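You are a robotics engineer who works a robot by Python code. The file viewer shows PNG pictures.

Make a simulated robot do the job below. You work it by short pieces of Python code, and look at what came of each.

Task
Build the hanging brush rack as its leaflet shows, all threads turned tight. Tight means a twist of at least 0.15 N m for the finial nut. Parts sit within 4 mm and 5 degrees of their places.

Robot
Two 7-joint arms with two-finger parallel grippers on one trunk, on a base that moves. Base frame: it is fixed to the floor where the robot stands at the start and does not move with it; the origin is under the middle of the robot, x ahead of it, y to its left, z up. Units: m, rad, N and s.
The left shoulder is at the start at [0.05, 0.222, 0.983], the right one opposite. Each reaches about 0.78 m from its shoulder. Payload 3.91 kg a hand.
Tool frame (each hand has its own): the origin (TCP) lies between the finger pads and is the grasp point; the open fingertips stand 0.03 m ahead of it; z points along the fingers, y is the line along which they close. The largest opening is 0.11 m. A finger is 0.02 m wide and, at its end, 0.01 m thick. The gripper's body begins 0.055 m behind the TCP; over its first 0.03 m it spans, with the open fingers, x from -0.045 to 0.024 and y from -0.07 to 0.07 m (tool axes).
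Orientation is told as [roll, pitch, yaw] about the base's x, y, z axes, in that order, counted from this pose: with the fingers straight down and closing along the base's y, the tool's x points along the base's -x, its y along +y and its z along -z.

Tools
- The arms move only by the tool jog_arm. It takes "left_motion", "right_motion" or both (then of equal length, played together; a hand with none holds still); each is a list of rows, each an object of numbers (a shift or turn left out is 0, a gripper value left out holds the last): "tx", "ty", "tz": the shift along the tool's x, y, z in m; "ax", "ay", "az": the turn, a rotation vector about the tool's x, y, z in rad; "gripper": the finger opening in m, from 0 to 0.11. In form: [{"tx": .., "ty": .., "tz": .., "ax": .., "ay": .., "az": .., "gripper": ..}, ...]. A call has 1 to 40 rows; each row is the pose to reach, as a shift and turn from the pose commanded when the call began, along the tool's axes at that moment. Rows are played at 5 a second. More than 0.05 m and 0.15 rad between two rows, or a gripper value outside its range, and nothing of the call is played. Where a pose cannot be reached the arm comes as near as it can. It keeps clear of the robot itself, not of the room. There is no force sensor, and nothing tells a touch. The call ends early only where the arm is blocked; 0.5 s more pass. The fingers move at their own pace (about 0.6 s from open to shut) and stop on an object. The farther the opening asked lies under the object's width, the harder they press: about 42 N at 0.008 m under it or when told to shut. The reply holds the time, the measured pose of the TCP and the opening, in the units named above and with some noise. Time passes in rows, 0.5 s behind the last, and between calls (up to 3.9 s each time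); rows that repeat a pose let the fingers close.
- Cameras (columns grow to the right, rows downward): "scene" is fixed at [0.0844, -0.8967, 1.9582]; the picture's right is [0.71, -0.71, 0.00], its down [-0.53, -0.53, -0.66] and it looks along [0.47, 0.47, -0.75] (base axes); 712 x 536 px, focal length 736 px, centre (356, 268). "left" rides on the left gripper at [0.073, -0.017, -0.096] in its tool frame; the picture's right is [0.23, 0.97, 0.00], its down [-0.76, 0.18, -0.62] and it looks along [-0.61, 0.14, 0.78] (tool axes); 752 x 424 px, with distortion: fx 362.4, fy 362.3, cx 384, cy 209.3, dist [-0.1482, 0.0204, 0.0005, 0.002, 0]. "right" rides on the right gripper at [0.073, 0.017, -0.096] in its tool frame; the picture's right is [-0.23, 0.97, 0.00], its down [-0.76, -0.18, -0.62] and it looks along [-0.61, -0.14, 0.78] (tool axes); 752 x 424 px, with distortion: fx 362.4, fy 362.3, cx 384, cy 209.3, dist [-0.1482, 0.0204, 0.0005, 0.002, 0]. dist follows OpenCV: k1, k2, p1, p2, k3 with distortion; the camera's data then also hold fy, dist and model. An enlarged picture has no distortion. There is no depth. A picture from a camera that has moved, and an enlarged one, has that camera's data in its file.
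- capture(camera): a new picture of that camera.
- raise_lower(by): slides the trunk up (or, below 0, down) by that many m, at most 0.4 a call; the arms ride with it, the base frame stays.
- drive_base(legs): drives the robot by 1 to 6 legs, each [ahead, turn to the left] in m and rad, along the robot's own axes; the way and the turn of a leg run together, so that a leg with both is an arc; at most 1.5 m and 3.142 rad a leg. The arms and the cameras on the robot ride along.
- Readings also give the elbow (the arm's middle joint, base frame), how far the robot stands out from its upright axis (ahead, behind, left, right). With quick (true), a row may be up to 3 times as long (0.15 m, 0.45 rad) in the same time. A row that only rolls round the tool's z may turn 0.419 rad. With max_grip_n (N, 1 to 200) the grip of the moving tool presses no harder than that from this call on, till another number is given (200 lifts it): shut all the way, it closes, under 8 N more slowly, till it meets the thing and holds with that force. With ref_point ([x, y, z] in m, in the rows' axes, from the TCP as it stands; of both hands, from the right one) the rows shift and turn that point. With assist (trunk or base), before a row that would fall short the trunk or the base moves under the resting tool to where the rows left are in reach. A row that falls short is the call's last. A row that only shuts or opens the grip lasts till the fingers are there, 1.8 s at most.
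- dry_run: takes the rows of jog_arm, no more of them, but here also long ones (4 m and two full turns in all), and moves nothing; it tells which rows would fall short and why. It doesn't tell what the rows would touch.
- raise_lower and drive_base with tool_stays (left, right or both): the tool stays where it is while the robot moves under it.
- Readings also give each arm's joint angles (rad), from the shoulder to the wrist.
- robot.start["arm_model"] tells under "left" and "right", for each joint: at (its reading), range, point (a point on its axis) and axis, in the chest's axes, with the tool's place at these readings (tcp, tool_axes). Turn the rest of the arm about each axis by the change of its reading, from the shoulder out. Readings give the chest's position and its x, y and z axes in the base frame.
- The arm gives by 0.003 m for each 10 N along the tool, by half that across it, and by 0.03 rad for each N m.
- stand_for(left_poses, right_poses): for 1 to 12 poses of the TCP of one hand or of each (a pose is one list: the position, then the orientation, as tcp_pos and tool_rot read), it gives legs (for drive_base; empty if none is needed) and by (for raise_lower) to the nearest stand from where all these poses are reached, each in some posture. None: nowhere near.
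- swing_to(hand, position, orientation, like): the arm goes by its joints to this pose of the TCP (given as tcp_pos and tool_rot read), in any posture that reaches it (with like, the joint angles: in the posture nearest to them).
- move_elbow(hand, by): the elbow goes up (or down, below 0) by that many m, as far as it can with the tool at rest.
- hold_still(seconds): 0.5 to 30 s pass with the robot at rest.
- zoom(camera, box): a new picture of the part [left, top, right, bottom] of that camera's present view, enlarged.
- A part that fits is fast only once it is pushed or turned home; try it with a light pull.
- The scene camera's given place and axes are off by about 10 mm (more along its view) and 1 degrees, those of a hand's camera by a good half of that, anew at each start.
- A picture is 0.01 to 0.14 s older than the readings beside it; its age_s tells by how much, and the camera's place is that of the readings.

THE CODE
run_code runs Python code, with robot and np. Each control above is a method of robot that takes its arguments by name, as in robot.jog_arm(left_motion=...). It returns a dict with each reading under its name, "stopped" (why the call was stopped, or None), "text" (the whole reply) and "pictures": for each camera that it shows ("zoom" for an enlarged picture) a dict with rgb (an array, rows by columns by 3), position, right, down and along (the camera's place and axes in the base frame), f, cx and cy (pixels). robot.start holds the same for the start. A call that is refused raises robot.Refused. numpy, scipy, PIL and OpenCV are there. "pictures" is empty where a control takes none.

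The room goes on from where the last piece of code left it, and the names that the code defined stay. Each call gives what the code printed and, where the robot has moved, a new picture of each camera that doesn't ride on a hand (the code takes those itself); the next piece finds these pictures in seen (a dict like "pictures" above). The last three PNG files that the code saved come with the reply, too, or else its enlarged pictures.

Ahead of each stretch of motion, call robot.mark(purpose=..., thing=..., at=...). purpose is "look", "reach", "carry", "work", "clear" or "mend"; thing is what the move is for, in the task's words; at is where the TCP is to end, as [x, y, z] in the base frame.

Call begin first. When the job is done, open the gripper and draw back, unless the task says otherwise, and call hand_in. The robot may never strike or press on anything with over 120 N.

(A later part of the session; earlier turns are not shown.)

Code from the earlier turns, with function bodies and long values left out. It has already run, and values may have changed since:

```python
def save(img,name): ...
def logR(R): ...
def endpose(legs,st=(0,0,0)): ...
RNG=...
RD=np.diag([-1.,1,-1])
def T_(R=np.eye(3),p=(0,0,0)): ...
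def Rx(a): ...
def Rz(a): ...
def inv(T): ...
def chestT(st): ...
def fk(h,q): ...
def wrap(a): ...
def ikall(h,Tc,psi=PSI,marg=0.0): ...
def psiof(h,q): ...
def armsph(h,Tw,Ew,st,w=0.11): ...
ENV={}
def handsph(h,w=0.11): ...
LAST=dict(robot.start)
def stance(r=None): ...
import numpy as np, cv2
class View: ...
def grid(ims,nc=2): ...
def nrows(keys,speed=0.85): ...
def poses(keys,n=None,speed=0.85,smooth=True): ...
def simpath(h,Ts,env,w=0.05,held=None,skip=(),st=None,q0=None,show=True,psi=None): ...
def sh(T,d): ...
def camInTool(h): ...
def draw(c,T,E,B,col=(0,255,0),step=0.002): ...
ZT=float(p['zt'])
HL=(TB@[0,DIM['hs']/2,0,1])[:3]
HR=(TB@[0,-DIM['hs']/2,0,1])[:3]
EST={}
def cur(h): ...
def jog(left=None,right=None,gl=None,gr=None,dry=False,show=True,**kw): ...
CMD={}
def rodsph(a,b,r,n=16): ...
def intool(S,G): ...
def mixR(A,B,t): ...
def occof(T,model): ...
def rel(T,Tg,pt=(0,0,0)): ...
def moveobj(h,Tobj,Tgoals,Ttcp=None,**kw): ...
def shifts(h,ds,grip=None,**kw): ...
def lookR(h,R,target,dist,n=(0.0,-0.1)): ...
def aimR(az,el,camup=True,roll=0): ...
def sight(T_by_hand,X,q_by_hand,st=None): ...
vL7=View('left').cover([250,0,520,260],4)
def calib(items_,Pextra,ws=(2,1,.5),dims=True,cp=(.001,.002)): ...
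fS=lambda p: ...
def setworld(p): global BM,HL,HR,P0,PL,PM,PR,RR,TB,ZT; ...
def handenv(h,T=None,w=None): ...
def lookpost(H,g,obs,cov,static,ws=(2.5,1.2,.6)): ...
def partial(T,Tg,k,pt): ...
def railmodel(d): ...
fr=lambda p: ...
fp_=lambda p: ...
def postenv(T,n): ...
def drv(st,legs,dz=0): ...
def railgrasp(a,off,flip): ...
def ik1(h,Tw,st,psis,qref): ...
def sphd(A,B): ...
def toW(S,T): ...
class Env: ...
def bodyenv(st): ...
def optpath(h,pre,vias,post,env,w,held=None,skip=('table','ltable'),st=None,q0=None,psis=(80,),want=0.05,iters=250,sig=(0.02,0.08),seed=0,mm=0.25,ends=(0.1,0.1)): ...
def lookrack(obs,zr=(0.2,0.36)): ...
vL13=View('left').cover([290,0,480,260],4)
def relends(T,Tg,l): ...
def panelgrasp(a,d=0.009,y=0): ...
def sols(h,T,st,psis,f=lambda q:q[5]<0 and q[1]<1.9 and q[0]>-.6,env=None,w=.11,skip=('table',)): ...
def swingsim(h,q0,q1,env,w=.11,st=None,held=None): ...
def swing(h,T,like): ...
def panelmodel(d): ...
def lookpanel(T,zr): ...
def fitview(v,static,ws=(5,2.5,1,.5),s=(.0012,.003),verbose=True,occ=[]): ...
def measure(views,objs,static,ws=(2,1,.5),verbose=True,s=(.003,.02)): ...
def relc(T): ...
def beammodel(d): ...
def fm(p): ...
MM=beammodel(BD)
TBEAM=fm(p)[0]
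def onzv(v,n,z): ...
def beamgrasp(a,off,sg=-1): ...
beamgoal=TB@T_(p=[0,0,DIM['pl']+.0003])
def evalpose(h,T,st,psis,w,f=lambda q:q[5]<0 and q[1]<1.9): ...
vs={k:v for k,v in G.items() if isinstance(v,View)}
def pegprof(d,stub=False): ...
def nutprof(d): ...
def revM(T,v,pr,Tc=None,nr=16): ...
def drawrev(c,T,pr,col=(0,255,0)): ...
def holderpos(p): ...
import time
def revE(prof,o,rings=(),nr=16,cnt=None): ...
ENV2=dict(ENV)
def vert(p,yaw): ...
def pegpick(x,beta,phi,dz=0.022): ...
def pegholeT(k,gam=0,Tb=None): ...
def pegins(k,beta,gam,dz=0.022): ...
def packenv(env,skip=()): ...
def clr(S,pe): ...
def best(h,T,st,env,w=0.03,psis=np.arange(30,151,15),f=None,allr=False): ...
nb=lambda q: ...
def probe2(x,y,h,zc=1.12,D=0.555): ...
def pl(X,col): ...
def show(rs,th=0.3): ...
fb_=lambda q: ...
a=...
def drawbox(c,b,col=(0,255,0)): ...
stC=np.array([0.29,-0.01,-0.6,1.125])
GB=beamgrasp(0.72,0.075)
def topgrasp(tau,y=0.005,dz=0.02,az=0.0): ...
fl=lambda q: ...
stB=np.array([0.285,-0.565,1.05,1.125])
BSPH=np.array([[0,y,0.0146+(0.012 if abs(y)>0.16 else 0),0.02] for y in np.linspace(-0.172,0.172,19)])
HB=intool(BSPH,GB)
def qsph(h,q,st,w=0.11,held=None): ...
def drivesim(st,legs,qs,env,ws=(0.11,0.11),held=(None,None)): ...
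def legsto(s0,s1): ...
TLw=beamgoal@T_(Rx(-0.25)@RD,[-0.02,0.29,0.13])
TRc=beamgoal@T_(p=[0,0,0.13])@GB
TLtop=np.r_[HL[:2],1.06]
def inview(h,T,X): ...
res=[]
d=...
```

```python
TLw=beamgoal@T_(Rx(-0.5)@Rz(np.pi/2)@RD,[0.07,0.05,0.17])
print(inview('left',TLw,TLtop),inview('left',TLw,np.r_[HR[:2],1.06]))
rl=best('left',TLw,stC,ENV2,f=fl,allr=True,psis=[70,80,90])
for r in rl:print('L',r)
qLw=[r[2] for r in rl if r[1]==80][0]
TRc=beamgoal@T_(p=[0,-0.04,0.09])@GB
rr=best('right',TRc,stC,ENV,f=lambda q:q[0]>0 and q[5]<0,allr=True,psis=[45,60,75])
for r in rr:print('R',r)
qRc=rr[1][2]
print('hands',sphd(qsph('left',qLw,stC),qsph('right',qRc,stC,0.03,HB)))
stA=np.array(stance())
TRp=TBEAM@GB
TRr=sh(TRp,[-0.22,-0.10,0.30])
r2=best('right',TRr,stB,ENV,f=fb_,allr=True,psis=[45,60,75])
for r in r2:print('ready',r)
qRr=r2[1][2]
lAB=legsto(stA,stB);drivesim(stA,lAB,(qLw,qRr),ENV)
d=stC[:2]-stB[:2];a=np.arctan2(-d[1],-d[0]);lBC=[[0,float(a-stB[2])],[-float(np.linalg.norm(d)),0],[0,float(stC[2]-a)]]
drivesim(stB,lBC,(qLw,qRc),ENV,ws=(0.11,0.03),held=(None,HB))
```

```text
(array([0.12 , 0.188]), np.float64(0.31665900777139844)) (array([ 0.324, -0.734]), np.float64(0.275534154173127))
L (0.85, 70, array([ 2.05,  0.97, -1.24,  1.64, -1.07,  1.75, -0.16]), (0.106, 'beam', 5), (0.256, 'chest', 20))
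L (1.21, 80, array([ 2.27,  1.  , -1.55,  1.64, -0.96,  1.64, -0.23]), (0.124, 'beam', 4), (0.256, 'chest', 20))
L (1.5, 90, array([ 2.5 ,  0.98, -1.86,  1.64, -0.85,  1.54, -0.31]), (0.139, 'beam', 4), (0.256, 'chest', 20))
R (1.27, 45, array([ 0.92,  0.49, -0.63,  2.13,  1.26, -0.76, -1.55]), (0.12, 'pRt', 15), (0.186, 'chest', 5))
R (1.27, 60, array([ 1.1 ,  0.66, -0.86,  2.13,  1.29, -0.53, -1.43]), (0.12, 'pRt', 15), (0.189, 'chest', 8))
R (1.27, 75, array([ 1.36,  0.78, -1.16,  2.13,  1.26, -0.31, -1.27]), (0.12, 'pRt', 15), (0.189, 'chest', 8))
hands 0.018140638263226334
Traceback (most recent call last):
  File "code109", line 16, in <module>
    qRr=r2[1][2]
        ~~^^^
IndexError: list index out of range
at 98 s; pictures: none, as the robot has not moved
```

```python
def jsim(h,q0,q1,st,env,w=0.11,held=None,other=None,n=21,pr=True):
    pe=packenv(env);be=packenv(bodyenv(st));out=[]
    for t in np.linspace(0,1,n):
        q=np.array(q0)*(1-t)+np.array(q1)*t;S=qsph(h,q,st,w,held);T=chestT(st)@fk(h,q)[0]
        out.append((round(t,2),clr(S,pe),clr(S[np.r_[1,7:len(S)]],be),round(float(sphd(S,other)),3) if other is not None else 9,T[:3,3].round(2).tolist()))
    if pr:
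        for o in out[::max(1,n//10)]:print('  ',o)
    return min(o[1][0] for o in out),min(o[2][0] for o in out),min(o[3] for o in out)
qR0=np.array(LAST['right_joint angles']);qL0=np.array(LAST['left_joint angles'])
for dd in([0,-0.07,0.08],[-0.01,-0.09,0.15],[-0.02,-0.10,0.22]):
    for r in best('right',sh(TRp,dd),stB,ENV,f=lambda q:q[0]>-0.4 and q[1]<1.6 and q[5]<0,allr=True,psis=[45,60,75]):print(dd,r)
```

```text
[0, -0.07, 0.08] (0.68, 45, array([ 0.17,  1.06,  0.46,  0.89,  1.45, -1.46, -1.25]), (0.027, 'wall', 14), (0.292, 'chest', 0))
[0, -0.07, 0.08] (0.68, 60, array([ 0.08,  1.17,  0.31,  0.89,  1.69, -1.34, -1.25]), (0.027, 'wall', 14), (0.303, 'chest', 0))
[0, -0.07, 0.08] (0.68, 75, array([ 0.  ,  1.28,  0.15,  0.89,  1.93, -1.23, -1.28]), (0.027, 'wall', 14), (0.313, 'chest', 0))
[-0.01, -0.09, 0.15] (0.9, 45, array([ 0.03,  1.15,  0.65,  1.04,  1.5 , -1.58, -1.12]), (0.036, 'wall', 14), (0.303, 'chest', 0))
[-0.01, -0.09, 0.15] (0.91, 60, array([-0.17,  1.25,  0.61,  1.04,  1.72, -1.44, -1.12]), (0.036, 'wall', 14), (0.313, 'chest', 0))
[-0.02, -0.1, 0.22] (1.11, 45, array([-0.04,  1.25,  0.77,  1.11,  1.56, -1.67, -1.01]), (0.045, 'wall', 14), (0.314, 'chest', 0))
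at 98 s; pictures: none, as the robot has not moved
```

```python
stB=np.array([0.288,-0.595,1.0,1.125])
def qat(h,T,st,psi,f):
    R=[r for r in ikall(h,inv(chestT(st))@T,np.radians([psi])) if f(r[1])];return R[0][1] if R else None
fR_=lambda q:q[0]>-0.5 and q[1]<1.57 and q[5]<0
for dd in([0,0,0],[0,-0.02,0.04],[0,-0.04,0.10],[-0.01,-0.05,0.17],[-0.03,-0.06,0.25],[-0.08,-0.07,0.31],[-0.2,-0.06,0.35]):
    for psi in(60,):
        q=qat('right',sh(TRp,dd),stB,psi,fR_)
        if q is None:print(dd,None);continue
        S=qsph('right',q,stB,0.06);print(dd,q.round(2),[clr(S,packenv({k:ENV[k]})) for k in('leaf','prop','wall','table')])
c=vL13.at([0.97,-0.3,0.82],0.5,(900,700));drawbox(c,ENV['prop']);drawbox(c,ENV['leaf'],(255,0,0));draw(c,TBEAM,*MM,(0,255,255));
c2=vL7.at([0.95,-0.25,0.85],0.4,(900,700));drawbox(c2,ENV['prop']);drawbox(c2,ENV['leaf'],(255,0,0));draw(c2,TBEAM,*MM,(0,255,255));save(grid([c,c2],2),'s0.png')
```

```text
[0, 0, 0] [ 0.66  0.95 -0.35  0.61  1.68 -1.12 -1.31] [(0.046, 'leaf', 10), (0.031, 'prop', 33), (0.028, 'wall', 20), (0.004, 'table', 33)]
[0, -0.02, 0.04] [ 0.55  1.04 -0.22  0.79  1.65 -1.19 -1.21] [(0.06, 'leaf', 11), (0.051, 'prop', 33), (0.026, 'wall', 20), (0.044, 'table', 33)]
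[0, -0.04, 0.1] [ 0.48  1.15 -0.11  0.93  1.66 -1.29 -1.1 ] [(0.073, 'leaf', 26), (0.081, 'prop', 33), (0.025, 'wall', 20), (0.104, 'table', 33)]
[-0.01, -0.05, 0.17] [ 0.44  1.25 -0.01  1.07  1.68 -1.38 -0.96] [(0.048, 'leaf', 26), (0.105, 'prop', 33), (0.034, 'wall', 20), (0.174, 'table', 33)]
[-0.03, -0.06, 0.25] [ 0.44  1.38  0.07  1.19  1.74 -1.48 -0.82] [(0.04, 'leaf', 33), (0.131, 'prop', 33), (0.054, 'wall', 20), (0.254, 'table', 1)]
[-0.08, -0.07, 0.31] [-0.21  1.45  0.78  1.43  1.82 -1.54 -0.63] [(0.053, 'leaf', 33), (0.158, 'prop', 33), (0.103, 'wall', 20), (0.273, 'table', 1)]
[-0.2, -0.06, 0.35] None
at 98 s; pictures: s0.png
```

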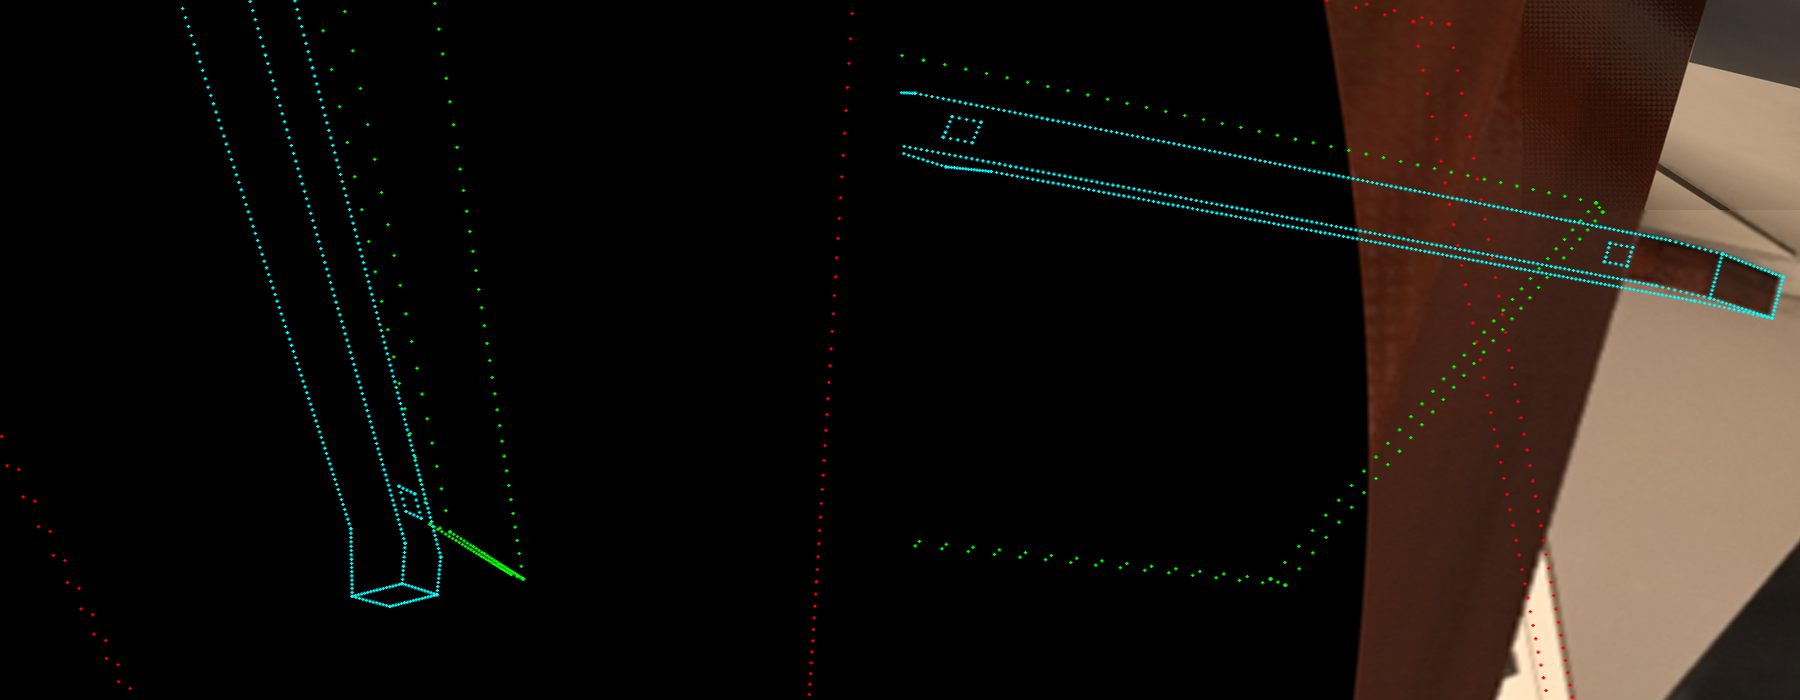

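```python
for dd in([-0.02,-0.03,0.2],[-0.04,0.0,0.3],[-0.12,0.03,0.35],[-0.25,0.06,0.36],[-0.3,0.12,0.36]):
    for psi in(60,75):
        q=qat('right',sh(TRp,dd),stB,psi,fR_)
        if q is None:print(dd,None);continue
        S=qsph('right',q,stB,0.06);print(dd,psi,q.round(2),clr(S,packenv(ENV)))
TRr=sh(TRp,[-0.25,0.06,0.36]);qRr=qat('right',TRr,stB,65,fR_)
qLw=qat('left',TLw,stC,85,fl)
print('right swing at A');print(jsim('right',qR0,qRr,stA,ENV,other=qsph('left',qL0,stA)))
print('left swing at A');print(jsim('left',qL0,qLw,stA,ENV,other=qsph('right',qRr,stA)))
lAB=legsto(stA,stB);drivesim(stA,lAB,(qLw,qRr),ENV)
d=stC[:2]-stB[:2];a=np.arctan2(-d[1],-d[0]);lBC=[[0,float(a-stB[2])],[-float(np.linalg.norm(d)),0],[0,float(stC[2]-a)]]
drivesim(stB,lBC,(qLw,qRc),ENV,ws=(0.11,0.03),held=(None,HB))
```

```text
[-0.02, -0.03, 0.2] 60 [ 0.54  1.28 -0.1   1.14  1.68 -1.39 -0.86] (0.039, 'leaf', 27)
[-0.02, -0.03, 0.2] 75 [ 0.72  1.41 -0.49  1.14  1.91 -1.25 -0.89] (0.039, 'leaf', 27)
[-0.04, 0.0, 0.3] 60 [ 1.2   1.33 -0.65  1.17  1.73 -1.49 -0.68] (0.055, 'leaf', 33)
[-0.04, 0.0, 0.3] 75 [ 1.84  1.41 -1.5   1.17  1.95 -1.35 -0.72] (0.055, 'leaf', 33)
[-0.12, 0.03, 0.35] 60 [ 1.28  1.38 -0.66  1.51  1.73 -1.52 -0.34] (0.096, 'leaf', 39)
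[-0.12, 0.03, 0.35] 75 [ 2.36  1.43 -1.92  1.51  1.93 -1.34 -0.39] (0.096, 'leaf', 39)
[-0.25, 0.06, 0.36] 60 [ 1.15  1.35 -0.46  1.98  1.68 -1.53  0.13] (0.145, 'leaf', 39)
[-0.25, 0.06, 0.36] 75 [ 2.4   1.46 -1.84  1.98  1.83 -1.32  0.09] (0.145, 'leaf', 39)
[-0.3, 0.12, 0.36] 60 [ 1.36  1.12 -0.67  2.02  1.53 -1.58  0.35] (0.104, 'pRt', 33)
[-0.3, 0.12, 0.36] 75 [ 1.83  1.25 -1.26  2.02  1.67 -1.35  0.34] (0.104, 'pRt', 33)
right swing at A
   (np.float64(0.0), (0.046, 'rail', 33), (0.031, 'chest', 8), 0.125, [0.6, -0.13, 1.02])
   (np.float64(0.1), (-0.009, 'panel', 38), (0.079, 'chest', 8), 0.169, [0.65, -0.18, 1.0])
   (np.float64(0.2), (-0.015, 'pR', 31), (0.124, 'chest', 8), 0.218, [0.69, -0.24, 0.99])
   (np.float64(0.3), (0.014, 'pR', 24), (0.162, 'chest', 8), 0.269, [0.71, -0.3, 0.98])
   (np.float64(0.4), (0.056, 'pR', 17), (0.185, 'chest', 5), 0.304, [0.72, -0.36, 0.99])
   (np.float64(0.5), (0.108, 'pR', 26), (0.206, 'chest', 5), 0.304, [0.72, -0.42, 1.0])
   (np.float64(0.6), (0.132, 'leaf', 39), (0.226, 'chest', 5), 0.304, [0.72, -0.47, 1.01])
   (np.float64(0.7), (0.152, 'leaf', 39), (0.243, 'chest', 5), 0.304, [0.7, -0.51, 1.04])
   (np.float64(0.8), (0.191, 'leaf', 39), (0.257, 'chest', 8), 0.304, [0.68, -0.55, 1.07])
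   (np.float64(0.9), (0.239, 'leaf', 39), (0.269, 'chest', 8), 0.304, [0.65, -0.57, 1.11])
   (np.float64(1.0), (0.292, 'leaf', 39), (0.281, 'chest', 8), 0.304, [0.61, -0.59, 1.15])
(-0.015, 0.031, 0.125)
left swing at A
   (np.float64(0.0), (0.071, 'block', 1), (0.291, 'chest', 24), 0.304, [0.64, 0.1, 1.21])
   (np.float64(0.1), (0.082, 'block', 1), (0.284, 'chest', 24), 0.304, [0.64, 0.08, 1.21])
   (np.float64(0.2), (0.094, 'block', 1), (0.277, 'chest', 24), 0.304, [0.64, 0.07, 1.21])
   (np.float64(0.3), (0.091, 'pLt', 39), (0.27, 'chest', 24), 0.304, [0.64, 0.05, 1.21])
   (np.float64(0.4), (0.09, 'pLt', 39), (0.264, 'chest', 24), 0.304, [0.64, 0.03, 1.22])
   (np.float64(0.5), (0.091, 'pLt', 39), (0.258, 'chest', 24), 0.304, [0.64, 0.02, 1.22])
   (np.float64(0.6), (0.093, 'pLt', 39), (0.253, 'chest', 24), 0.304, [0.65, 0.01, 1.22])
   (np.float64(0.7), (0.096, 'pLt', 39), (0.248, 'chest', 24), 0.304, [0.65, -0.01, 1.22])
   (np.float64(0.8), (0.101, 'pLt', 39), (0.244, 'chest', 24), 0.304, [0.64, -0.02, 1.23])
   (np.float64(0.9), (0.107, 'pLt', 39), (0.24, 'chest', 24), 0.304, [0.64, -0.03, 1.23])
   (np.float64(1.0), (0.114, 'pLt', 39), (0.237, 'chest', 24), 0.304, [0.64, -0.04, 1.23])
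(0.071, 0.237, 0.304)
[ 0.    -1.301] [ 0.216 -0.232 -1.376  1.124] {'left': (0.063, 'pRt', 5, np.float64(0.9)), 'right': (0.292, 'leaf', 39, np.float64(0.0))}
[0.37 0.  ] [ 0.288 -0.595 -1.376  1.124] {'left': (0.075, 'pRt', 5, np.float64(0.0)), 'right': (0.536, 'table', 0, np.float64(1.0))}
[0.    2.376] [ 0.288 -0.595  1.     1.124] {'left': (0.087, 'pRt', 1, np.float64(0.38)), 'right': (0.107, 'leaf', 39, np.float64(0.9))}
[ 0.    -2.574] [ 0.288 -0.595 -1.574  1.125] {'left': (0.087, 'pRt', 1, np.float64(0.56)), 'right': (0.038, 'pRt', 18, np.float64(0.0))}
[-0.585  0.   ] [ 0.29  -0.01  -1.574  1.125] {'left': (0.04, 'pRt', 4, np.float64(0.79)), 'right': (0.143, 'pRt', 58, np.float64(1.0))}
[0.    0.974] [ 0.29  -0.01  -0.6    1.125] {'left': (0.043, 'pLt', 4, np.float64(0.44)), 'right': (0.037, 'pRt', 33, np.float64(0.97))}
at 98 s; pictures: none, as the robot has not moved
```

```python
EST.clear() if isinstance(EST,dict) else None
print(EST,type(CMD))
def rebase(T,s0,s1): return chestT(s1)@inv(chestT(s0))@T
TRr=sh(TRp,[-0.26,0.08,0.36]);TRrA=rebase(TRr,stB,stA);TLwA=rebase(TLw,stC,stA)
R0=cur('right');L0=cur('left');print(R0[:3,3],TRrA[:3,3],np.linalg.norm(logR(R0[:3,:3].T@TRrA[:3,:3])),np.linalg.norm(logR(L0[:3,:3].T@TLwA[:3,:3])))
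keysR=[R0,T_(mixR(R0[:3,:3],TRrA[:3,:3],0.2),[0.575,-0.22,1.06]),T_(mixR(R0[:3,:3],TRrA[:3,:3],0.55),[0.585,-0.38,1.10]),TRrA]
keysL=[L0,TLwA]
n=max(nrows(keysR),nrows(keysL));print(n)
PR=poses(keysR,n);PL=poses(keysL,n)
simpath('right',PR,ENV,0.11);simpath('left',PL,ENV,0.11)
r=jog(left=PL,right=PR,dry=True)
```

```text
{} <class 'dict'>
[ 0.597 -0.13   1.024] [ 0.626 -0.576  1.151] 1.7142753245879174 0.8140844075696629
17
  right 0 [ 0.594 -0.138  1.028] [ 1.12  0.04 -1.65  2.13 -0.43 -1.65 -0.12] psi70 m0.35 (0.0508, 'rail', 33) 
  right 2 [ 0.581 -0.178  1.045] [ 1.09  0.11 -1.55  2.29 -0.36 -1.77 -0.12] psi66 m0.22 (0.0649, 'panel', 39) 
  right 4 [ 0.575 -0.243  1.067] [ 1.03  0.22 -1.33  2.49 -0.19 -1.89 -0.09] psi60 m0.02 (0.048, 'pRt', 39) 
  right 6 [ 0.579 -0.308  1.083] [ 0.95  0.33 -0.99  2.61  0.08 -1.96 -0.05] psi52 m-0.10 (0.0772, 'pR', 33) 
  right 7 [ 0.581 -0.34   1.09 ] [ 0.91  0.38 -0.79  2.64  0.26 -2.   -0.03] psi48 m-0.12 (0.0912, 'pR', 33) 
  right 8 [ 0.584 -0.373  1.098] [ 0.88  0.41 -0.57  2.64  0.45 -2.03 -0.02] psi42 m-0.12 (0.1101, 'pR', 33) 
  right 10 [ 0.593 -0.439  1.115] [ 0.88  0.56 -0.22  2.53  0.86 -2.03  0.07] psi34 m-0.02 (0.1554, 'pR', 33) 
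  right 12 [ 0.606 -0.502  1.132] [ 0.91  0.81 -0.1   2.33  1.2  -1.9   0.17] psi37 m0.11 (0.2058, 'pR', 33) 
  right 14 [ 0.62  -0.553  1.145] [ 0.96  0.91 -0.07  2.1   1.35 -1.9   0.17] psi36 m0.11 (0.2519, 'pR', 33) 
  right 16 [ 0.626 -0.576  1.151] [ 1.    0.95 -0.09  1.98  1.41 -1.9   0.17] psi36 m0.10 (0.2686, 'table', 1) 
  left 0 [0.636 0.099 1.208] [ 2.14  1.66 -1.63  1.73 -0.55  1.19 -0.86] psi68 m0.78 (0.0723, 'block', 1) 
  left 2 [0.636 0.087 1.21 ] [ 2.    1.62 -1.47  1.75 -0.61  1.21 -0.79] psi68 m0.76 (0.0802, 'block', 1) 
  left 4 [0.637 0.067 1.214] [ 1.33  1.53 -0.71  1.77 -0.74  1.29 -0.64] psi65 m0.72 (0.0858, 'block', 1) 
  left 6 [0.639 0.046 1.218] [ 1.42  1.41 -0.7   1.77 -0.9   1.42 -0.47] psi59 m0.59 (0.0874, 'block', 1) 
  left 8 [0.64  0.026 1.221] [ 1.55  1.29 -0.76  1.76 -1.01  1.54 -0.35] psi56 m0.47 (0.0959, 'pLt', 39) 
  left 10 [0.641 0.006 1.225] [ 1.65  1.16 -0.79  1.74 -1.09  1.66 -0.25] psi55 m0.34 (0.0983, 'pLt', 39) 
  left 12 [ 0.642 -0.015  1.229] [ 1.72  1.04 -0.83  1.71 -1.16  1.78 -0.16] psi55 m0.23 (0.1037, 'pLt', 39) 
  left 14 [ 0.643 -0.032  1.232] [ 1.81  0.95 -0.91  1.67 -1.18  1.85 -0.12] psi58 m0.16 (0.1107, 'pLt', 39) 
  left 16 [ 0.643 -0.04   1.233] [ 1.81  0.9  -0.9   1.64 -1.2   1.9  -0.09] psi58 m0.11 (0.1144, 'pLt', 39)
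at 98 s; pictures: scene
```

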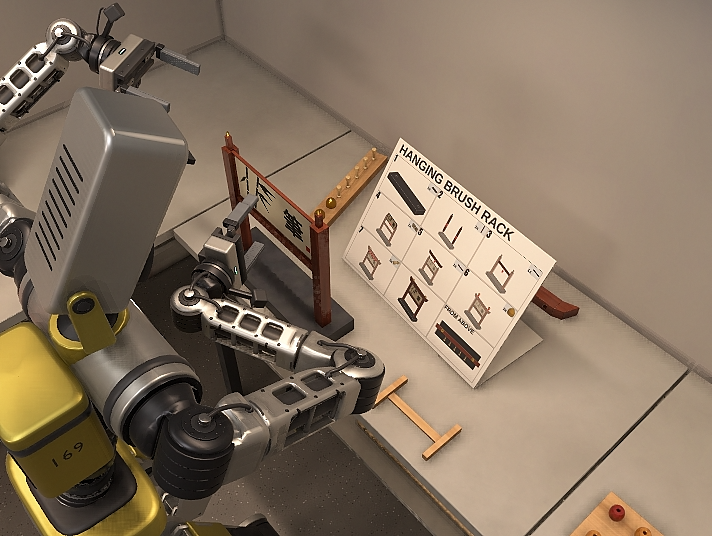

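```python
vl=View('left');vr=View('right')
def basepic(v,k=1.6,g=0.6,marks=True):
    im=cv2.resize((255*(v.base['rgb']/255.)**g).astype(np.uint8),None,fx=k,fy=k,interpolation=cv2.INTER_CUBIC)
    if marks:
        th=np.linspace(0,2*np.pi,60);X=np.stack([stB[0]+.3*np.cos(th),stB[1]+.3*np.sin(th),0*th],1);T=v.T();X=X[(X-T[:3,3])@T[:3,2]>.1]
        if len(X):
            n=v.norm(X);n=n[np.linalg.norm(n,axis=1)<1.5]
            for u in v.n2b(n)*k:cv2.circle(im,(int(u[0]),int(u[1])),2,(0,255,0),-1)
    return im
save(basepic(vl),'s0.png')
for k,v in vs.items():
    if v.cam!='scene':
        T=v.T();X=np.array([0.1,-1.0,0.6]);d=(X-T[:3,3])@T[:3,2]
        if d>0.1:
            n=v.norm(X)[0]
            if abs(n[0])<1.2 and abs(n[1])<.7:print(k,n)
for s_ in[(0.2,-0.7,-0.6),(0.1,-0.8,-1.1),(0.0,-0.7,-1.1),(0.25,-0.6,0.4),(0.25,-0.6,1.0)]:print(s_,probe2(*s_,D=0.52))
```

```text
vL16 [ 0.73  -0.055]
vL20 [ 0.73  -0.056]
vL21 [ 0.73  -0.056]
vL22 [ 0.729 -0.055]
(0.2, -0.7, -0.6) (array([ 0.252, -0.762, -0.598]), 0.0, [[0.0, -1.429], [0.5303, 0.0], [0.0, 0.906]])
(0.1, -0.8, -1.1) (array([ 0.166, -0.905, -1.122]), 0.0, [[0.0, -1.571], [0.675, 0.0], [0.0, 0.524]])
(0.0, -0.7, -1.1) (array([ 0.022, -0.82 , -1.123]), 0.0, [[0.0, 1.326], [-0.6185, 0.0], [0.0, -2.374]])
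(0.25, -0.6, 0.4) (array([ 0.263, -0.612,  0.448]), 0.0, [[0.0, -1.374], [0.3824, 0.0], [0.0, 1.897]])
(0.25, -0.6, 1.0) (array([ 0.269, -0.537,  0.973]), 0.0, [[0.0, -1.326], [0.3092, 0.0], [0.0, 2.374]])
at 98 s; pictures: scene, s0.png
```

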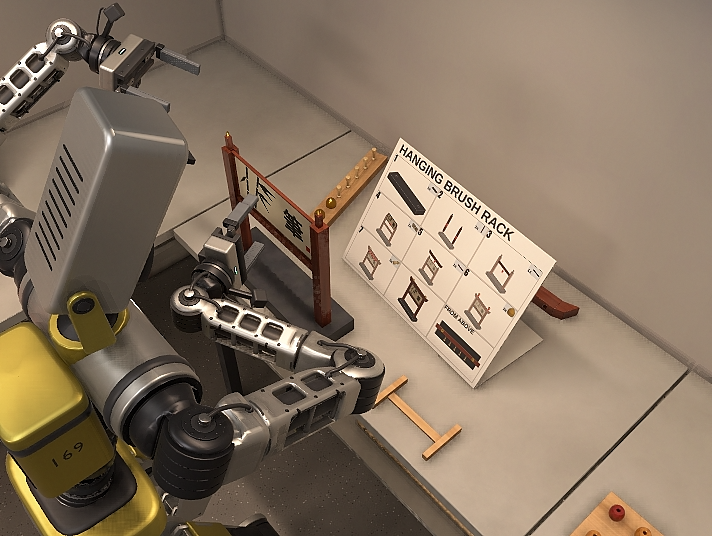

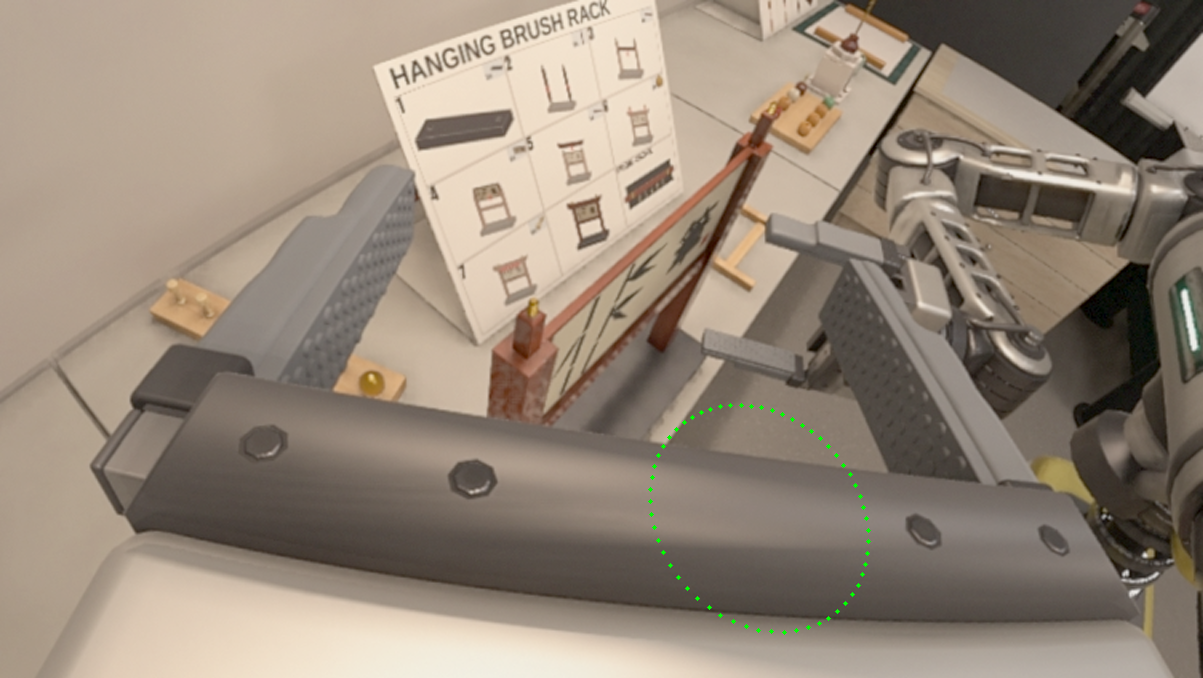

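```python
o,d=vl.ray(vl.b2n([835/1.6,80/1.6])[0]);print('other kit',o+d*(0.8-o[2])/d[2])
o,d=vl.ray(vl.b2n([1000/1.6,325/1.6])[0]);print('cabinet',o+d*(0-o[2])/d[2])
stB=np.array([0.285,-0.59,1.0,1.125]);lAB=legsto(stA,stB)
TRo=sh(TRp,[-0.02,-0.03,0.27]);qRo=qat('right',TRo,stB,62,fR_);print(qRo.round(2))
pe=packenv(ENV);beA=packenv(bodyenv(stA));SLA=qsph('left',qLw,stA)
sts=[];s_=stA.copy()
for L in lAB:
    for t_ in np.linspace(0,1,14 if L[0]==0 else 3):sts.append(np.r_[endpose([[L[0]*t_,L[1]*t_]],s_[:3]),s_[3]])
    s_=sts[-1]
MAB=chestT(stB)@inv(chestT(stA))
def cost(qm,pr=False):
    c1=c2=c3=cb=ch=9
    for t_ in np.linspace(0.1,1,10):
        S=qsph('right',qR0+(qm-qR0)*t_,stA);c1=min(c1,clr(S,pe)[0]);cb=min(cb,clr(S[np.r_[1,7:len(S)]],beA)[0]);ch=min(ch,sphd(S,SLA))
    Sm=S
    for s_ in sts:c2=min(c2,clr(toW(Sm,chestT(s_)@inv(chestT(stA))),pe)[0])
    for t_ in np.linspace(0.07,1,14):
        S=qsph('right',qm+(qRo-qm)*t_,stA);c3=min(c3,clr(toW(S,MAB),pe)[0]);cb=min(cb,clr(S[np.r_[1,7:len(S)]],beA)[0]);ch=min(ch,sphd(S,SLA))
    m=np.minimum(qm-RNG[:,0],RNG[:,1]-qm).min();w=np.array([1.5,1.5,1,1.2,.6,.6,.4])
    L=np.linalg.norm((qm-qR0)*w)+np.linalg.norm((qRo-qm)*w)
    if pr:print(L,c1,c2,c3,cb,ch,m)
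    return L+40*(max(0,.045-c1)+max(0,.05-c2)+max(0,.045-c3)+max(0,.04-cb)+max(0,.05-ch))+5*max(0,.25-m)
def cem(f,x,sg,it=14,n=50,seed=0):
    rg=np.random.default_rng(seed);x=np.array(x,float);sg=np.array(sg,float)*np.ones(len(x));bb=(f(x),x)
    for i in range(it):
        X=x+rg.normal(size=(n,len(x)))*sg;c=np.array([f(a) for a in X]);o=c.argsort()[:n//6]
        if c[o[0]]<bb[0]:bb=(c[o[0]],X[o[0]])
        sg=0.5*sg+0.5*np.sqrt(((X[o]-x)**2).mean(0));x=X[o].mean(0)
    return bb
t=time.time();c,qm=cem(cost,qR0+(qRo-qR0)*.3+[.4,0,0,0,0,0,0],0.3);print(time.time()-t,c,qm.round(2));cost(qm,True)
jsim('right',qR0,qm,stA,ENV,other=SLA);jsim('right',qm,qRo,stB,ENV,other=qsph('left',qLw,stB))
```

```text
other kit [ 0.681 -1.102  0.8  ]
cabinet [-0.31  -1.848  0.   ]
[ 1.04  1.37 -0.55  1.07  1.77 -1.47 -0.83]
21.94208812713623 5.6769539357819685 [ 1.52  0.19 -0.24  2.19 -0.19 -0.4  -0.41]
4.4511096265373595 0.032 0.147 0.028 0.051 0.04935389226888478 0.3188953859627017
   (np.float64(0.0), (0.046, 'rail', 33), (0.031, 'chest', 8), 0.121, [0.6, -0.13, 1.02])
   (np.float64(0.1), (0.032, 'panel', 33), (0.051, 'chest', 8), 0.073, [0.61, -0.13, 1.08])
   (np.float64(0.2), (0.034, 'panel', 33), (0.068, 'chest', 8), 0.05, [0.62, -0.13, 1.15])
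   (np.float64(0.3), (0.068, 'pRt', 18), (0.081, 'chest', 8), 0.059, [0.62, -0.14, 1.21])
   (np.float64(0.4), (0.101, 'pRt', 18), (0.09, 'chest', 8), 0.049, [0.62, -0.15, 1.28])
   (np.float64(0.5), (0.151, 'pRt', 18), (0.095, 'chest', 8), 0.078, [0.6, -0.18, 1.35])
   (np.float64(0.6), (0.187, 'pRt', 10), (0.103, 'chest', 8), 0.099, [0.58, -0.21, 1.41])
   (np.float64(0.7), (0.212, 'pRt', 10), (0.108, 'head', 8), 0.161, [0.54, -0.25, 1.46])
   (np.float64(0.8), (0.232, 'pR', 1), (0.106, 'head', 8), 0.231, [0.5, -0.3, 1.51])
   (np.float64(0.9), (0.241, 'pR', 1), (0.097, 'head', 14), 0.3, [0.45, -0.35, 1.54])
   (np.float64(1.0), (0.25, 'pR', 1), (0.095, 'head', 11), 0.304, [0.4, -0.4, 1.56])
   (np.float64(0.0), (0.147, 'pR', 1), (0.095, 'head', 11), 0.304, [0.52, -0.51, 1.56])
   (np.float64(0.1), (0.156, 'leaf', 1), (0.16, 'head', 11), 0.304, [0.58, -0.42, 1.56])
   (np.float64(0.2), (0.129, 'leaf', 1), (0.203, 'chest', 5), 0.304, [0.65, -0.35, 1.53])
   (np.float64(0.3), (0.106, 'leaf', 1), (0.236, 'chest', 4), 0.304, [0.73, -0.29, 1.48])
   (np.float64(0.4), (0.089, 'leaf', 1), (0.254, 'chest', 0), 0.304, [0.8, -0.26, 1.41])
   (np.float64(0.5), (0.084, 'leaf', 1), (0.266, 'chest', 0), 0.304, [0.87, -0.25, 1.33])
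   (np.float64(0.6), (0.092, 'leaf', 1), (0.277, 'chest', 0), 0.304, [0.93, -0.27, 1.25])
   (np.float64(0.7), (0.099, 'wall', 39), (0.288, 'chest', 0), 0.304, [0.98, -0.32, 1.18])
   (np.float64(0.8), (0.053, 'leaf', 33), (0.298, 'chest', 0), 0.304, [1.01, -0.37, 1.12])
   (np.float64(0.9), (0.032, 'leaf', 33), (0.308, 'chest', 0), 0.304, [1.02, -0.44, 1.08])
   (np.float64(1.0), (0.028, 'wall', 36), (0.317, 'chest', 0), 0.304, [1.03, -0.51, 1.06])
at 98 s; pictures: none, as the robot has not moved
```

```python
TRp=TBEAM@GB
TRr=sh(TRp,[-0.18,0.06,0.35]);TRrA=rebase(TRr,stB,stA);print(TRrA[:3,3])
mx=lambda t:mixR(R0[:3,:3],TRrA[:3,:3],t)
keysR=[R0,T_(mx(0.12),[0.605,-0.15,1.13]),T_(mx(0.3),[0.645,-0.26,1.20]),T_(mx(0.65),[0.69,-0.44,1.19]),TRrA]
n=nrows(keysR);PR=poses(keysR,n);print(n)
simpath('right',PR,ENV,0.11)
SL0=qsph('left',qL0,stA);print('to left hand',min(sphd(toW(handsph('right'),T),SL0) for T in PR))
r=jog(right=PR,dry=True);print(r['text'] if isinstance(r,dict) else r)
```

```text
[ 0.644 -0.661  1.141]
20
  right 0 [ 0.597 -0.13   1.034] [ 1.16  0.02 -1.65  2.11 -0.4  -1.65 -0.12] psi72 m0.36 (0.0498, 'rail', 33) 
  right 2 [ 0.599 -0.135  1.08 ] [ 1.19 -0.02 -1.49  2.15 -0.28 -1.71 -0.19] psi69 m0.29 (0.0518, 'panel', 33) 
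  right 4 [ 0.61  -0.163  1.149] [ 1.26 -0.04 -1.21  2.18 -0.05 -1.83 -0.24] psi64 m0.18 (0.0514, 'panel', 33) 
  right 6 [ 0.635 -0.229  1.194] [ 1.28  0.06 -0.93  2.22  0.17 -1.88 -0.28] psi57 m0.13 (0.037, 'pRt', 33) 
  right 7 [ 0.647 -0.268  1.2  ] [ 1.25  0.12 -0.79  2.23  0.26 -1.9  -0.3 ] psi51 m0.11 (0.0327, 'pRt', 33) 
  right 8 [ 0.66  -0.306  1.199] [ 1.21  0.18 -0.66  2.23  0.35 -1.91 -0.29] psi45 m0.10 (0.0453, 'pRt', 33) 
  right 10 [ 0.682 -0.377  1.195] [ 1.2   0.34 -0.48  2.16  0.59 -1.91 -0.19] psi39 m0.10 (0.0977, 'pRt', 33) 
  right 12 [ 0.69  -0.456  1.188] [ 1.17  0.5  -0.31  2.07  0.83 -1.91 -0.13] psi33 m0.10 (0.1652, 'pRt', 33) 
  right 14 [ 0.681 -0.537  1.175] [ 1.11  0.69 -0.17  1.96  1.06 -1.9  -0.1 ] psi30 m0.10 (0.2352, 'table', 1) 
  right 16 [ 0.663 -0.61   1.156] [ 1.01  0.85 -0.03  1.83  1.22 -1.91 -0.12] psi28 m0.09 (0.2499, 'table', 1) 
  right 18 [ 0.648 -0.651  1.144] [ 0.94  0.95  0.03  1.75  1.32 -1.91 -0.14] psi30 m0.10 (0.2661, 'table', 1) 
  right 19 [ 0.644 -0.661  1.141] [ 0.92  0.98  0.04  1.73  1.36 -1.89 -0.15] psi31 m0.11 (0.2732, 'table', 1) 
to left hand 0.10509161938145756
every row is in reach
at 98 s; pictures: scene
```

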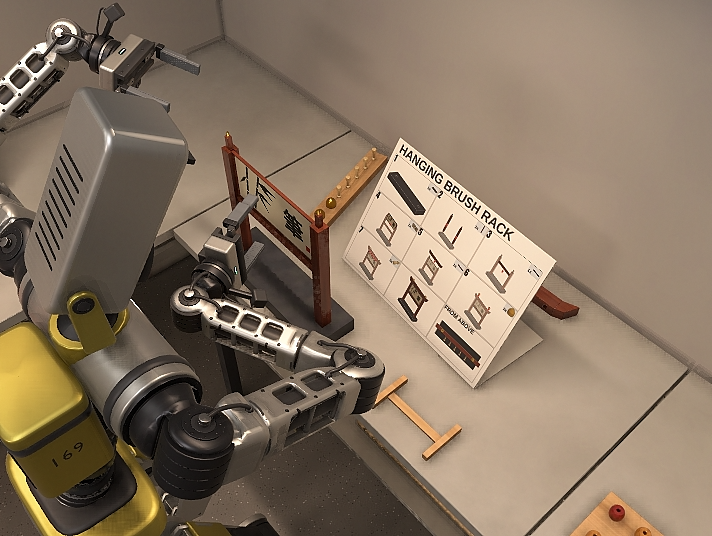

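```python
keysR=[R0,T_(mx(0.12),[0.60,-0.15,1.13]),T_(mx(0.3),[0.642,-0.26,1.205]),T_(mx(0.65),[0.69,-0.44,1.19]),TRrA]
PR=poses(keysR,20)
robot.mark(purpose='reach',thing='top beam',at=TRrA[:3,3].round(3).tolist())
r=jog(right=PR,gr=0.07)
print(np.degrees(psiof('right',np.array(LAST['right_joint angles']))))
stA=np.array(stance());print(stA)
print(jsim('left',np.array(LAST['left_joint angles']),qLw,stA,ENV,other=qsph('right',np.array(LAST['right_joint angles']),stA),pr=False))
```

```text
t 102.2 stopped None base [0.2174, -0.2313, -0.075] chest [0.2162, -0.2324, 1.1248] out [0.504, 0.293, 0.581, 0.555]
  left [0.6353, 0.1022, 1.2076] [0.011, 1.313, 2.055] w 0.11 q [2.171, 1.665, -1.674, 1.738, -0.536, 1.182, -0.871] psi 68
  right [0.645, -0.661, 1.1414] [-0.006, -0.724, 0.426] w 0.0702 q [0.929, 1.126, -0.091, 1.723, 1.484, -1.747, -0.138] psi 42
   err right [ 1.1 -0.4 -0.1] [-2. -5.  5.]
41.52282872471142
[ 0.216 -0.232 -0.075  1.125]
(0.071, 0.237, 0.304)
at 102 s; pictures: scene
```

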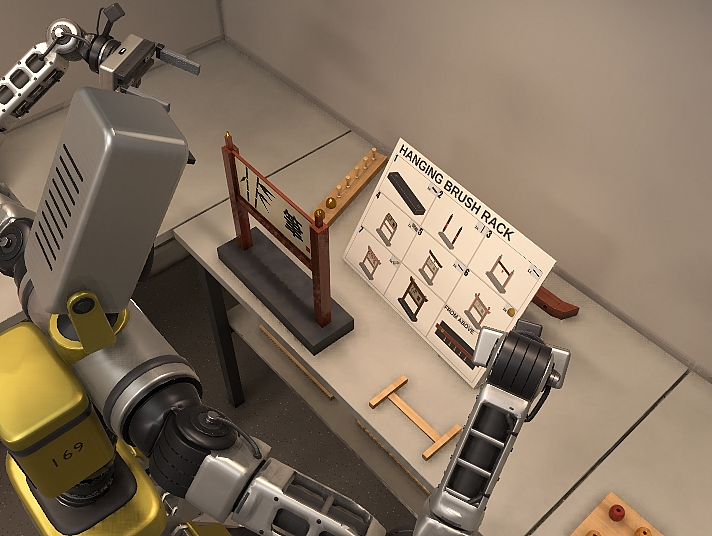

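```python
vl=View('left').cover([430,0,752,200],2.5)
c=vl.at([0.62,-1.1,0.88],1.1,(1000,700),0.7)
for z in(0.76,0.86,0.96,1.06):c.dots(np.array([[0.681,-1.102,z]]),(0,255,0),3)
save(c.im,'s0.png')
vr=View('right');save(basepic(vr,marks=False),'s1.png')
```

```text
at 102 s; pictures: s0.png, s1.png
```

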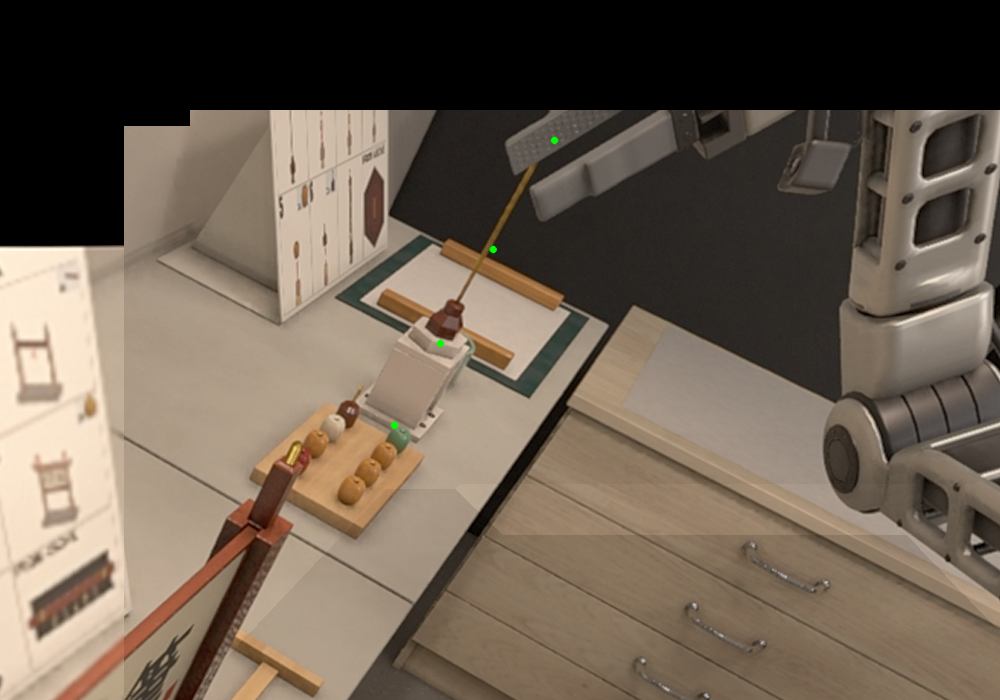

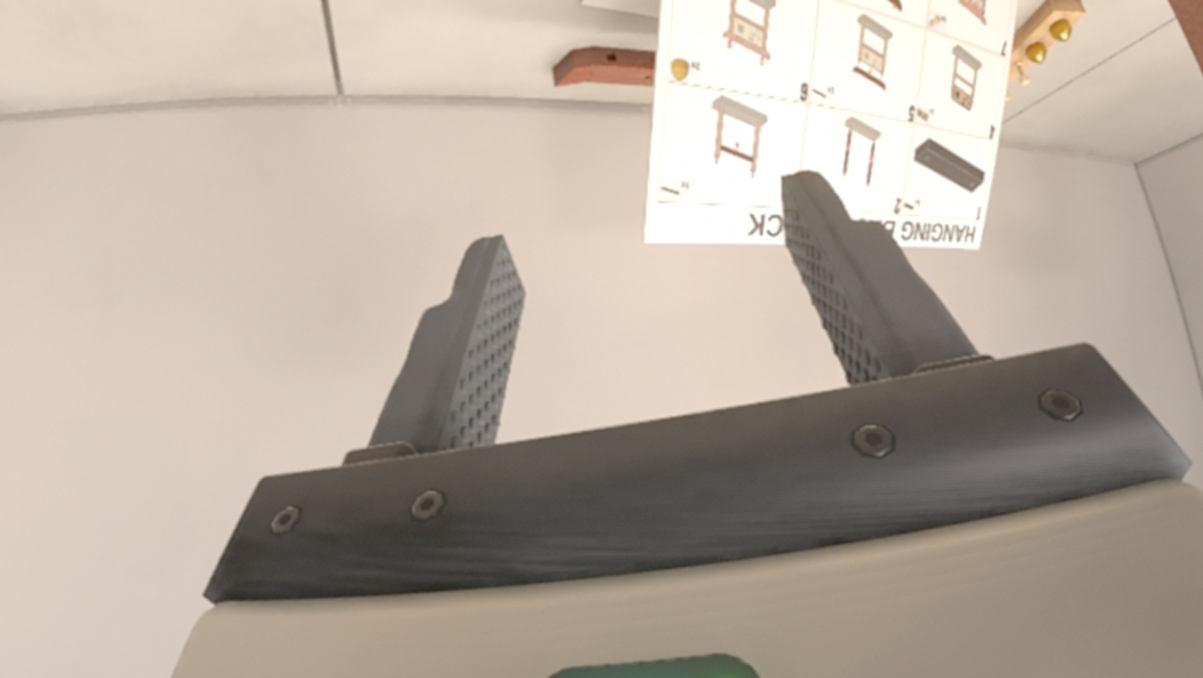

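```python
v=vs['vL22']
c=v.at([0.68,-1.12,0.93],0.7,(700,800),0.7)
vl2=View('left').around(np.array([[0.68,-1.12,0.74],[0.68,-1.12,1.1]]),5,20)
c2=vl2.at([0.68,-1.12,0.93],0.7,(700,800),0.7)
save(grid([c,c2],2),'s0.png')
X=np.array([0.68,-1.12,1.0])
for k,v in vs.items():
    T=v.T();d=(X-T[:3,3])@T[:3,2]
    if d>0.1:
        n=v.norm(X)[0]
        if abs(n[0])<1.2 and abs(n[1])<.65:print(k,T[:3,3].round(2),n)
```

```text
vS [ 0.08 -0.9   1.96] [0.635 0.474]
vS2 [ 0.08 -0.9   1.96] [0.635 0.474]
vS3 [ 0.08 -0.9   1.96] [0.635 0.474]
vS4 [ 0.08 -0.9   1.96] [0.635 0.474]
vS5 [ 0.08 -0.9   1.96] [0.635 0.474]
vS6 [ 0.08 -0.9   1.96] [0.635 0.474]
vS7 [ 0.08 -0.9   1.96] [0.635 0.474]
vS9 [ 0.08 -0.9   1.96] [0.635 0.474]
vS11 [ 0.08 -0.9   1.96] [0.635 0.474]
vS13 [ 0.08 -0.9   1.96] [0.635 0.474]
vS14 [ 0.08 -0.9   1.96] [0.635 0.474]
vS15 [ 0.08 -0.9   1.96] [0.635 0.474]
vS16 [ 0.08 -0.9   1.96] [0.635 0.474]
vS20 [ 0.08 -0.9   1.96] [0.635 0.474]
vS21 [ 0.08 -0.9   1.96] [0.635 0.474]
vS22 [ 0.08 -0.9   1.96] [0.635 0.474]
vSb [ 0.08 -0.9   1.96] [0.635 0.474]
at 102 s; pictures: s0.png
```

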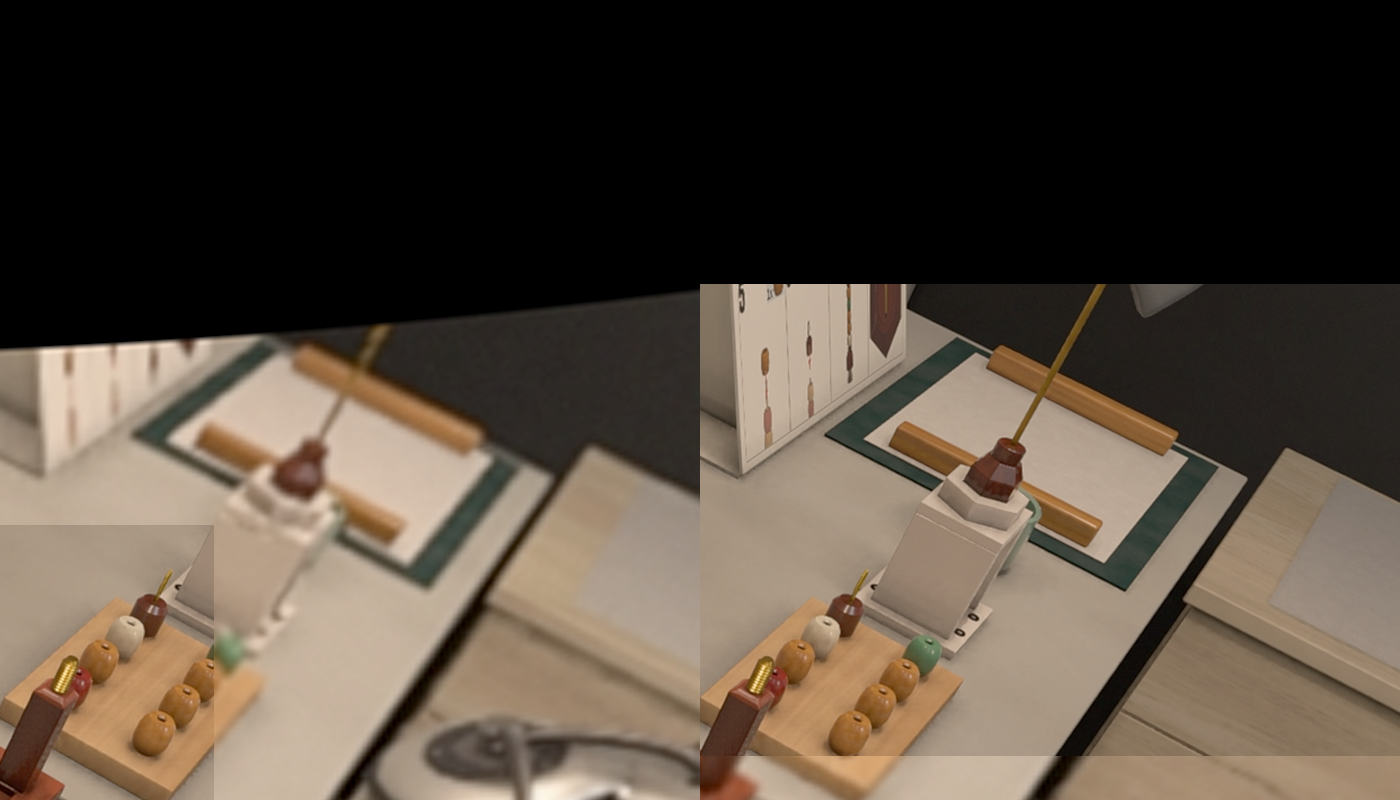

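```python
def onp(c,u,v,z):
    o,d=c.ray(u,v);return o+d*(z-o[2])/d[2]
for px in[(948-700,657),(992-700,612),(862-700,605)]:print('plate',onp(c2,*px,ZT+.003))
for z in(0.76,0.85,0.9):print('cab corner',z,onp(c2,1185-700,600,z),onp(c2,1288-700,450,z))
print('table end',onp(c2,1245-700,478,ZT))
vl=View('left').cover([430,0,752,240],2)
c=vl.crop(vl.b2n([600,100])[0],900,(1200,800),0.6);save(c.im,'s0.png')
```

```text
plate [ 0.65  -1.08   0.764]
plate [ 0.64  -1.188  0.764]
plate [ 0.728 -1.094  0.764]
cab corner 0.76 [ 0.505 -1.396  0.76 ] [ 0.469 -1.89   0.76 ]
cab corner 0.85 [ 0.524 -1.134  0.85 ] [ 0.494 -1.546  0.85 ]
cab corner 0.9 [ 0.535 -0.988  0.9  ] [ 0.508 -1.355  0.9  ]
table end [ 0.499 -1.749  0.761]
at 102 s; pictures: s0.png
```

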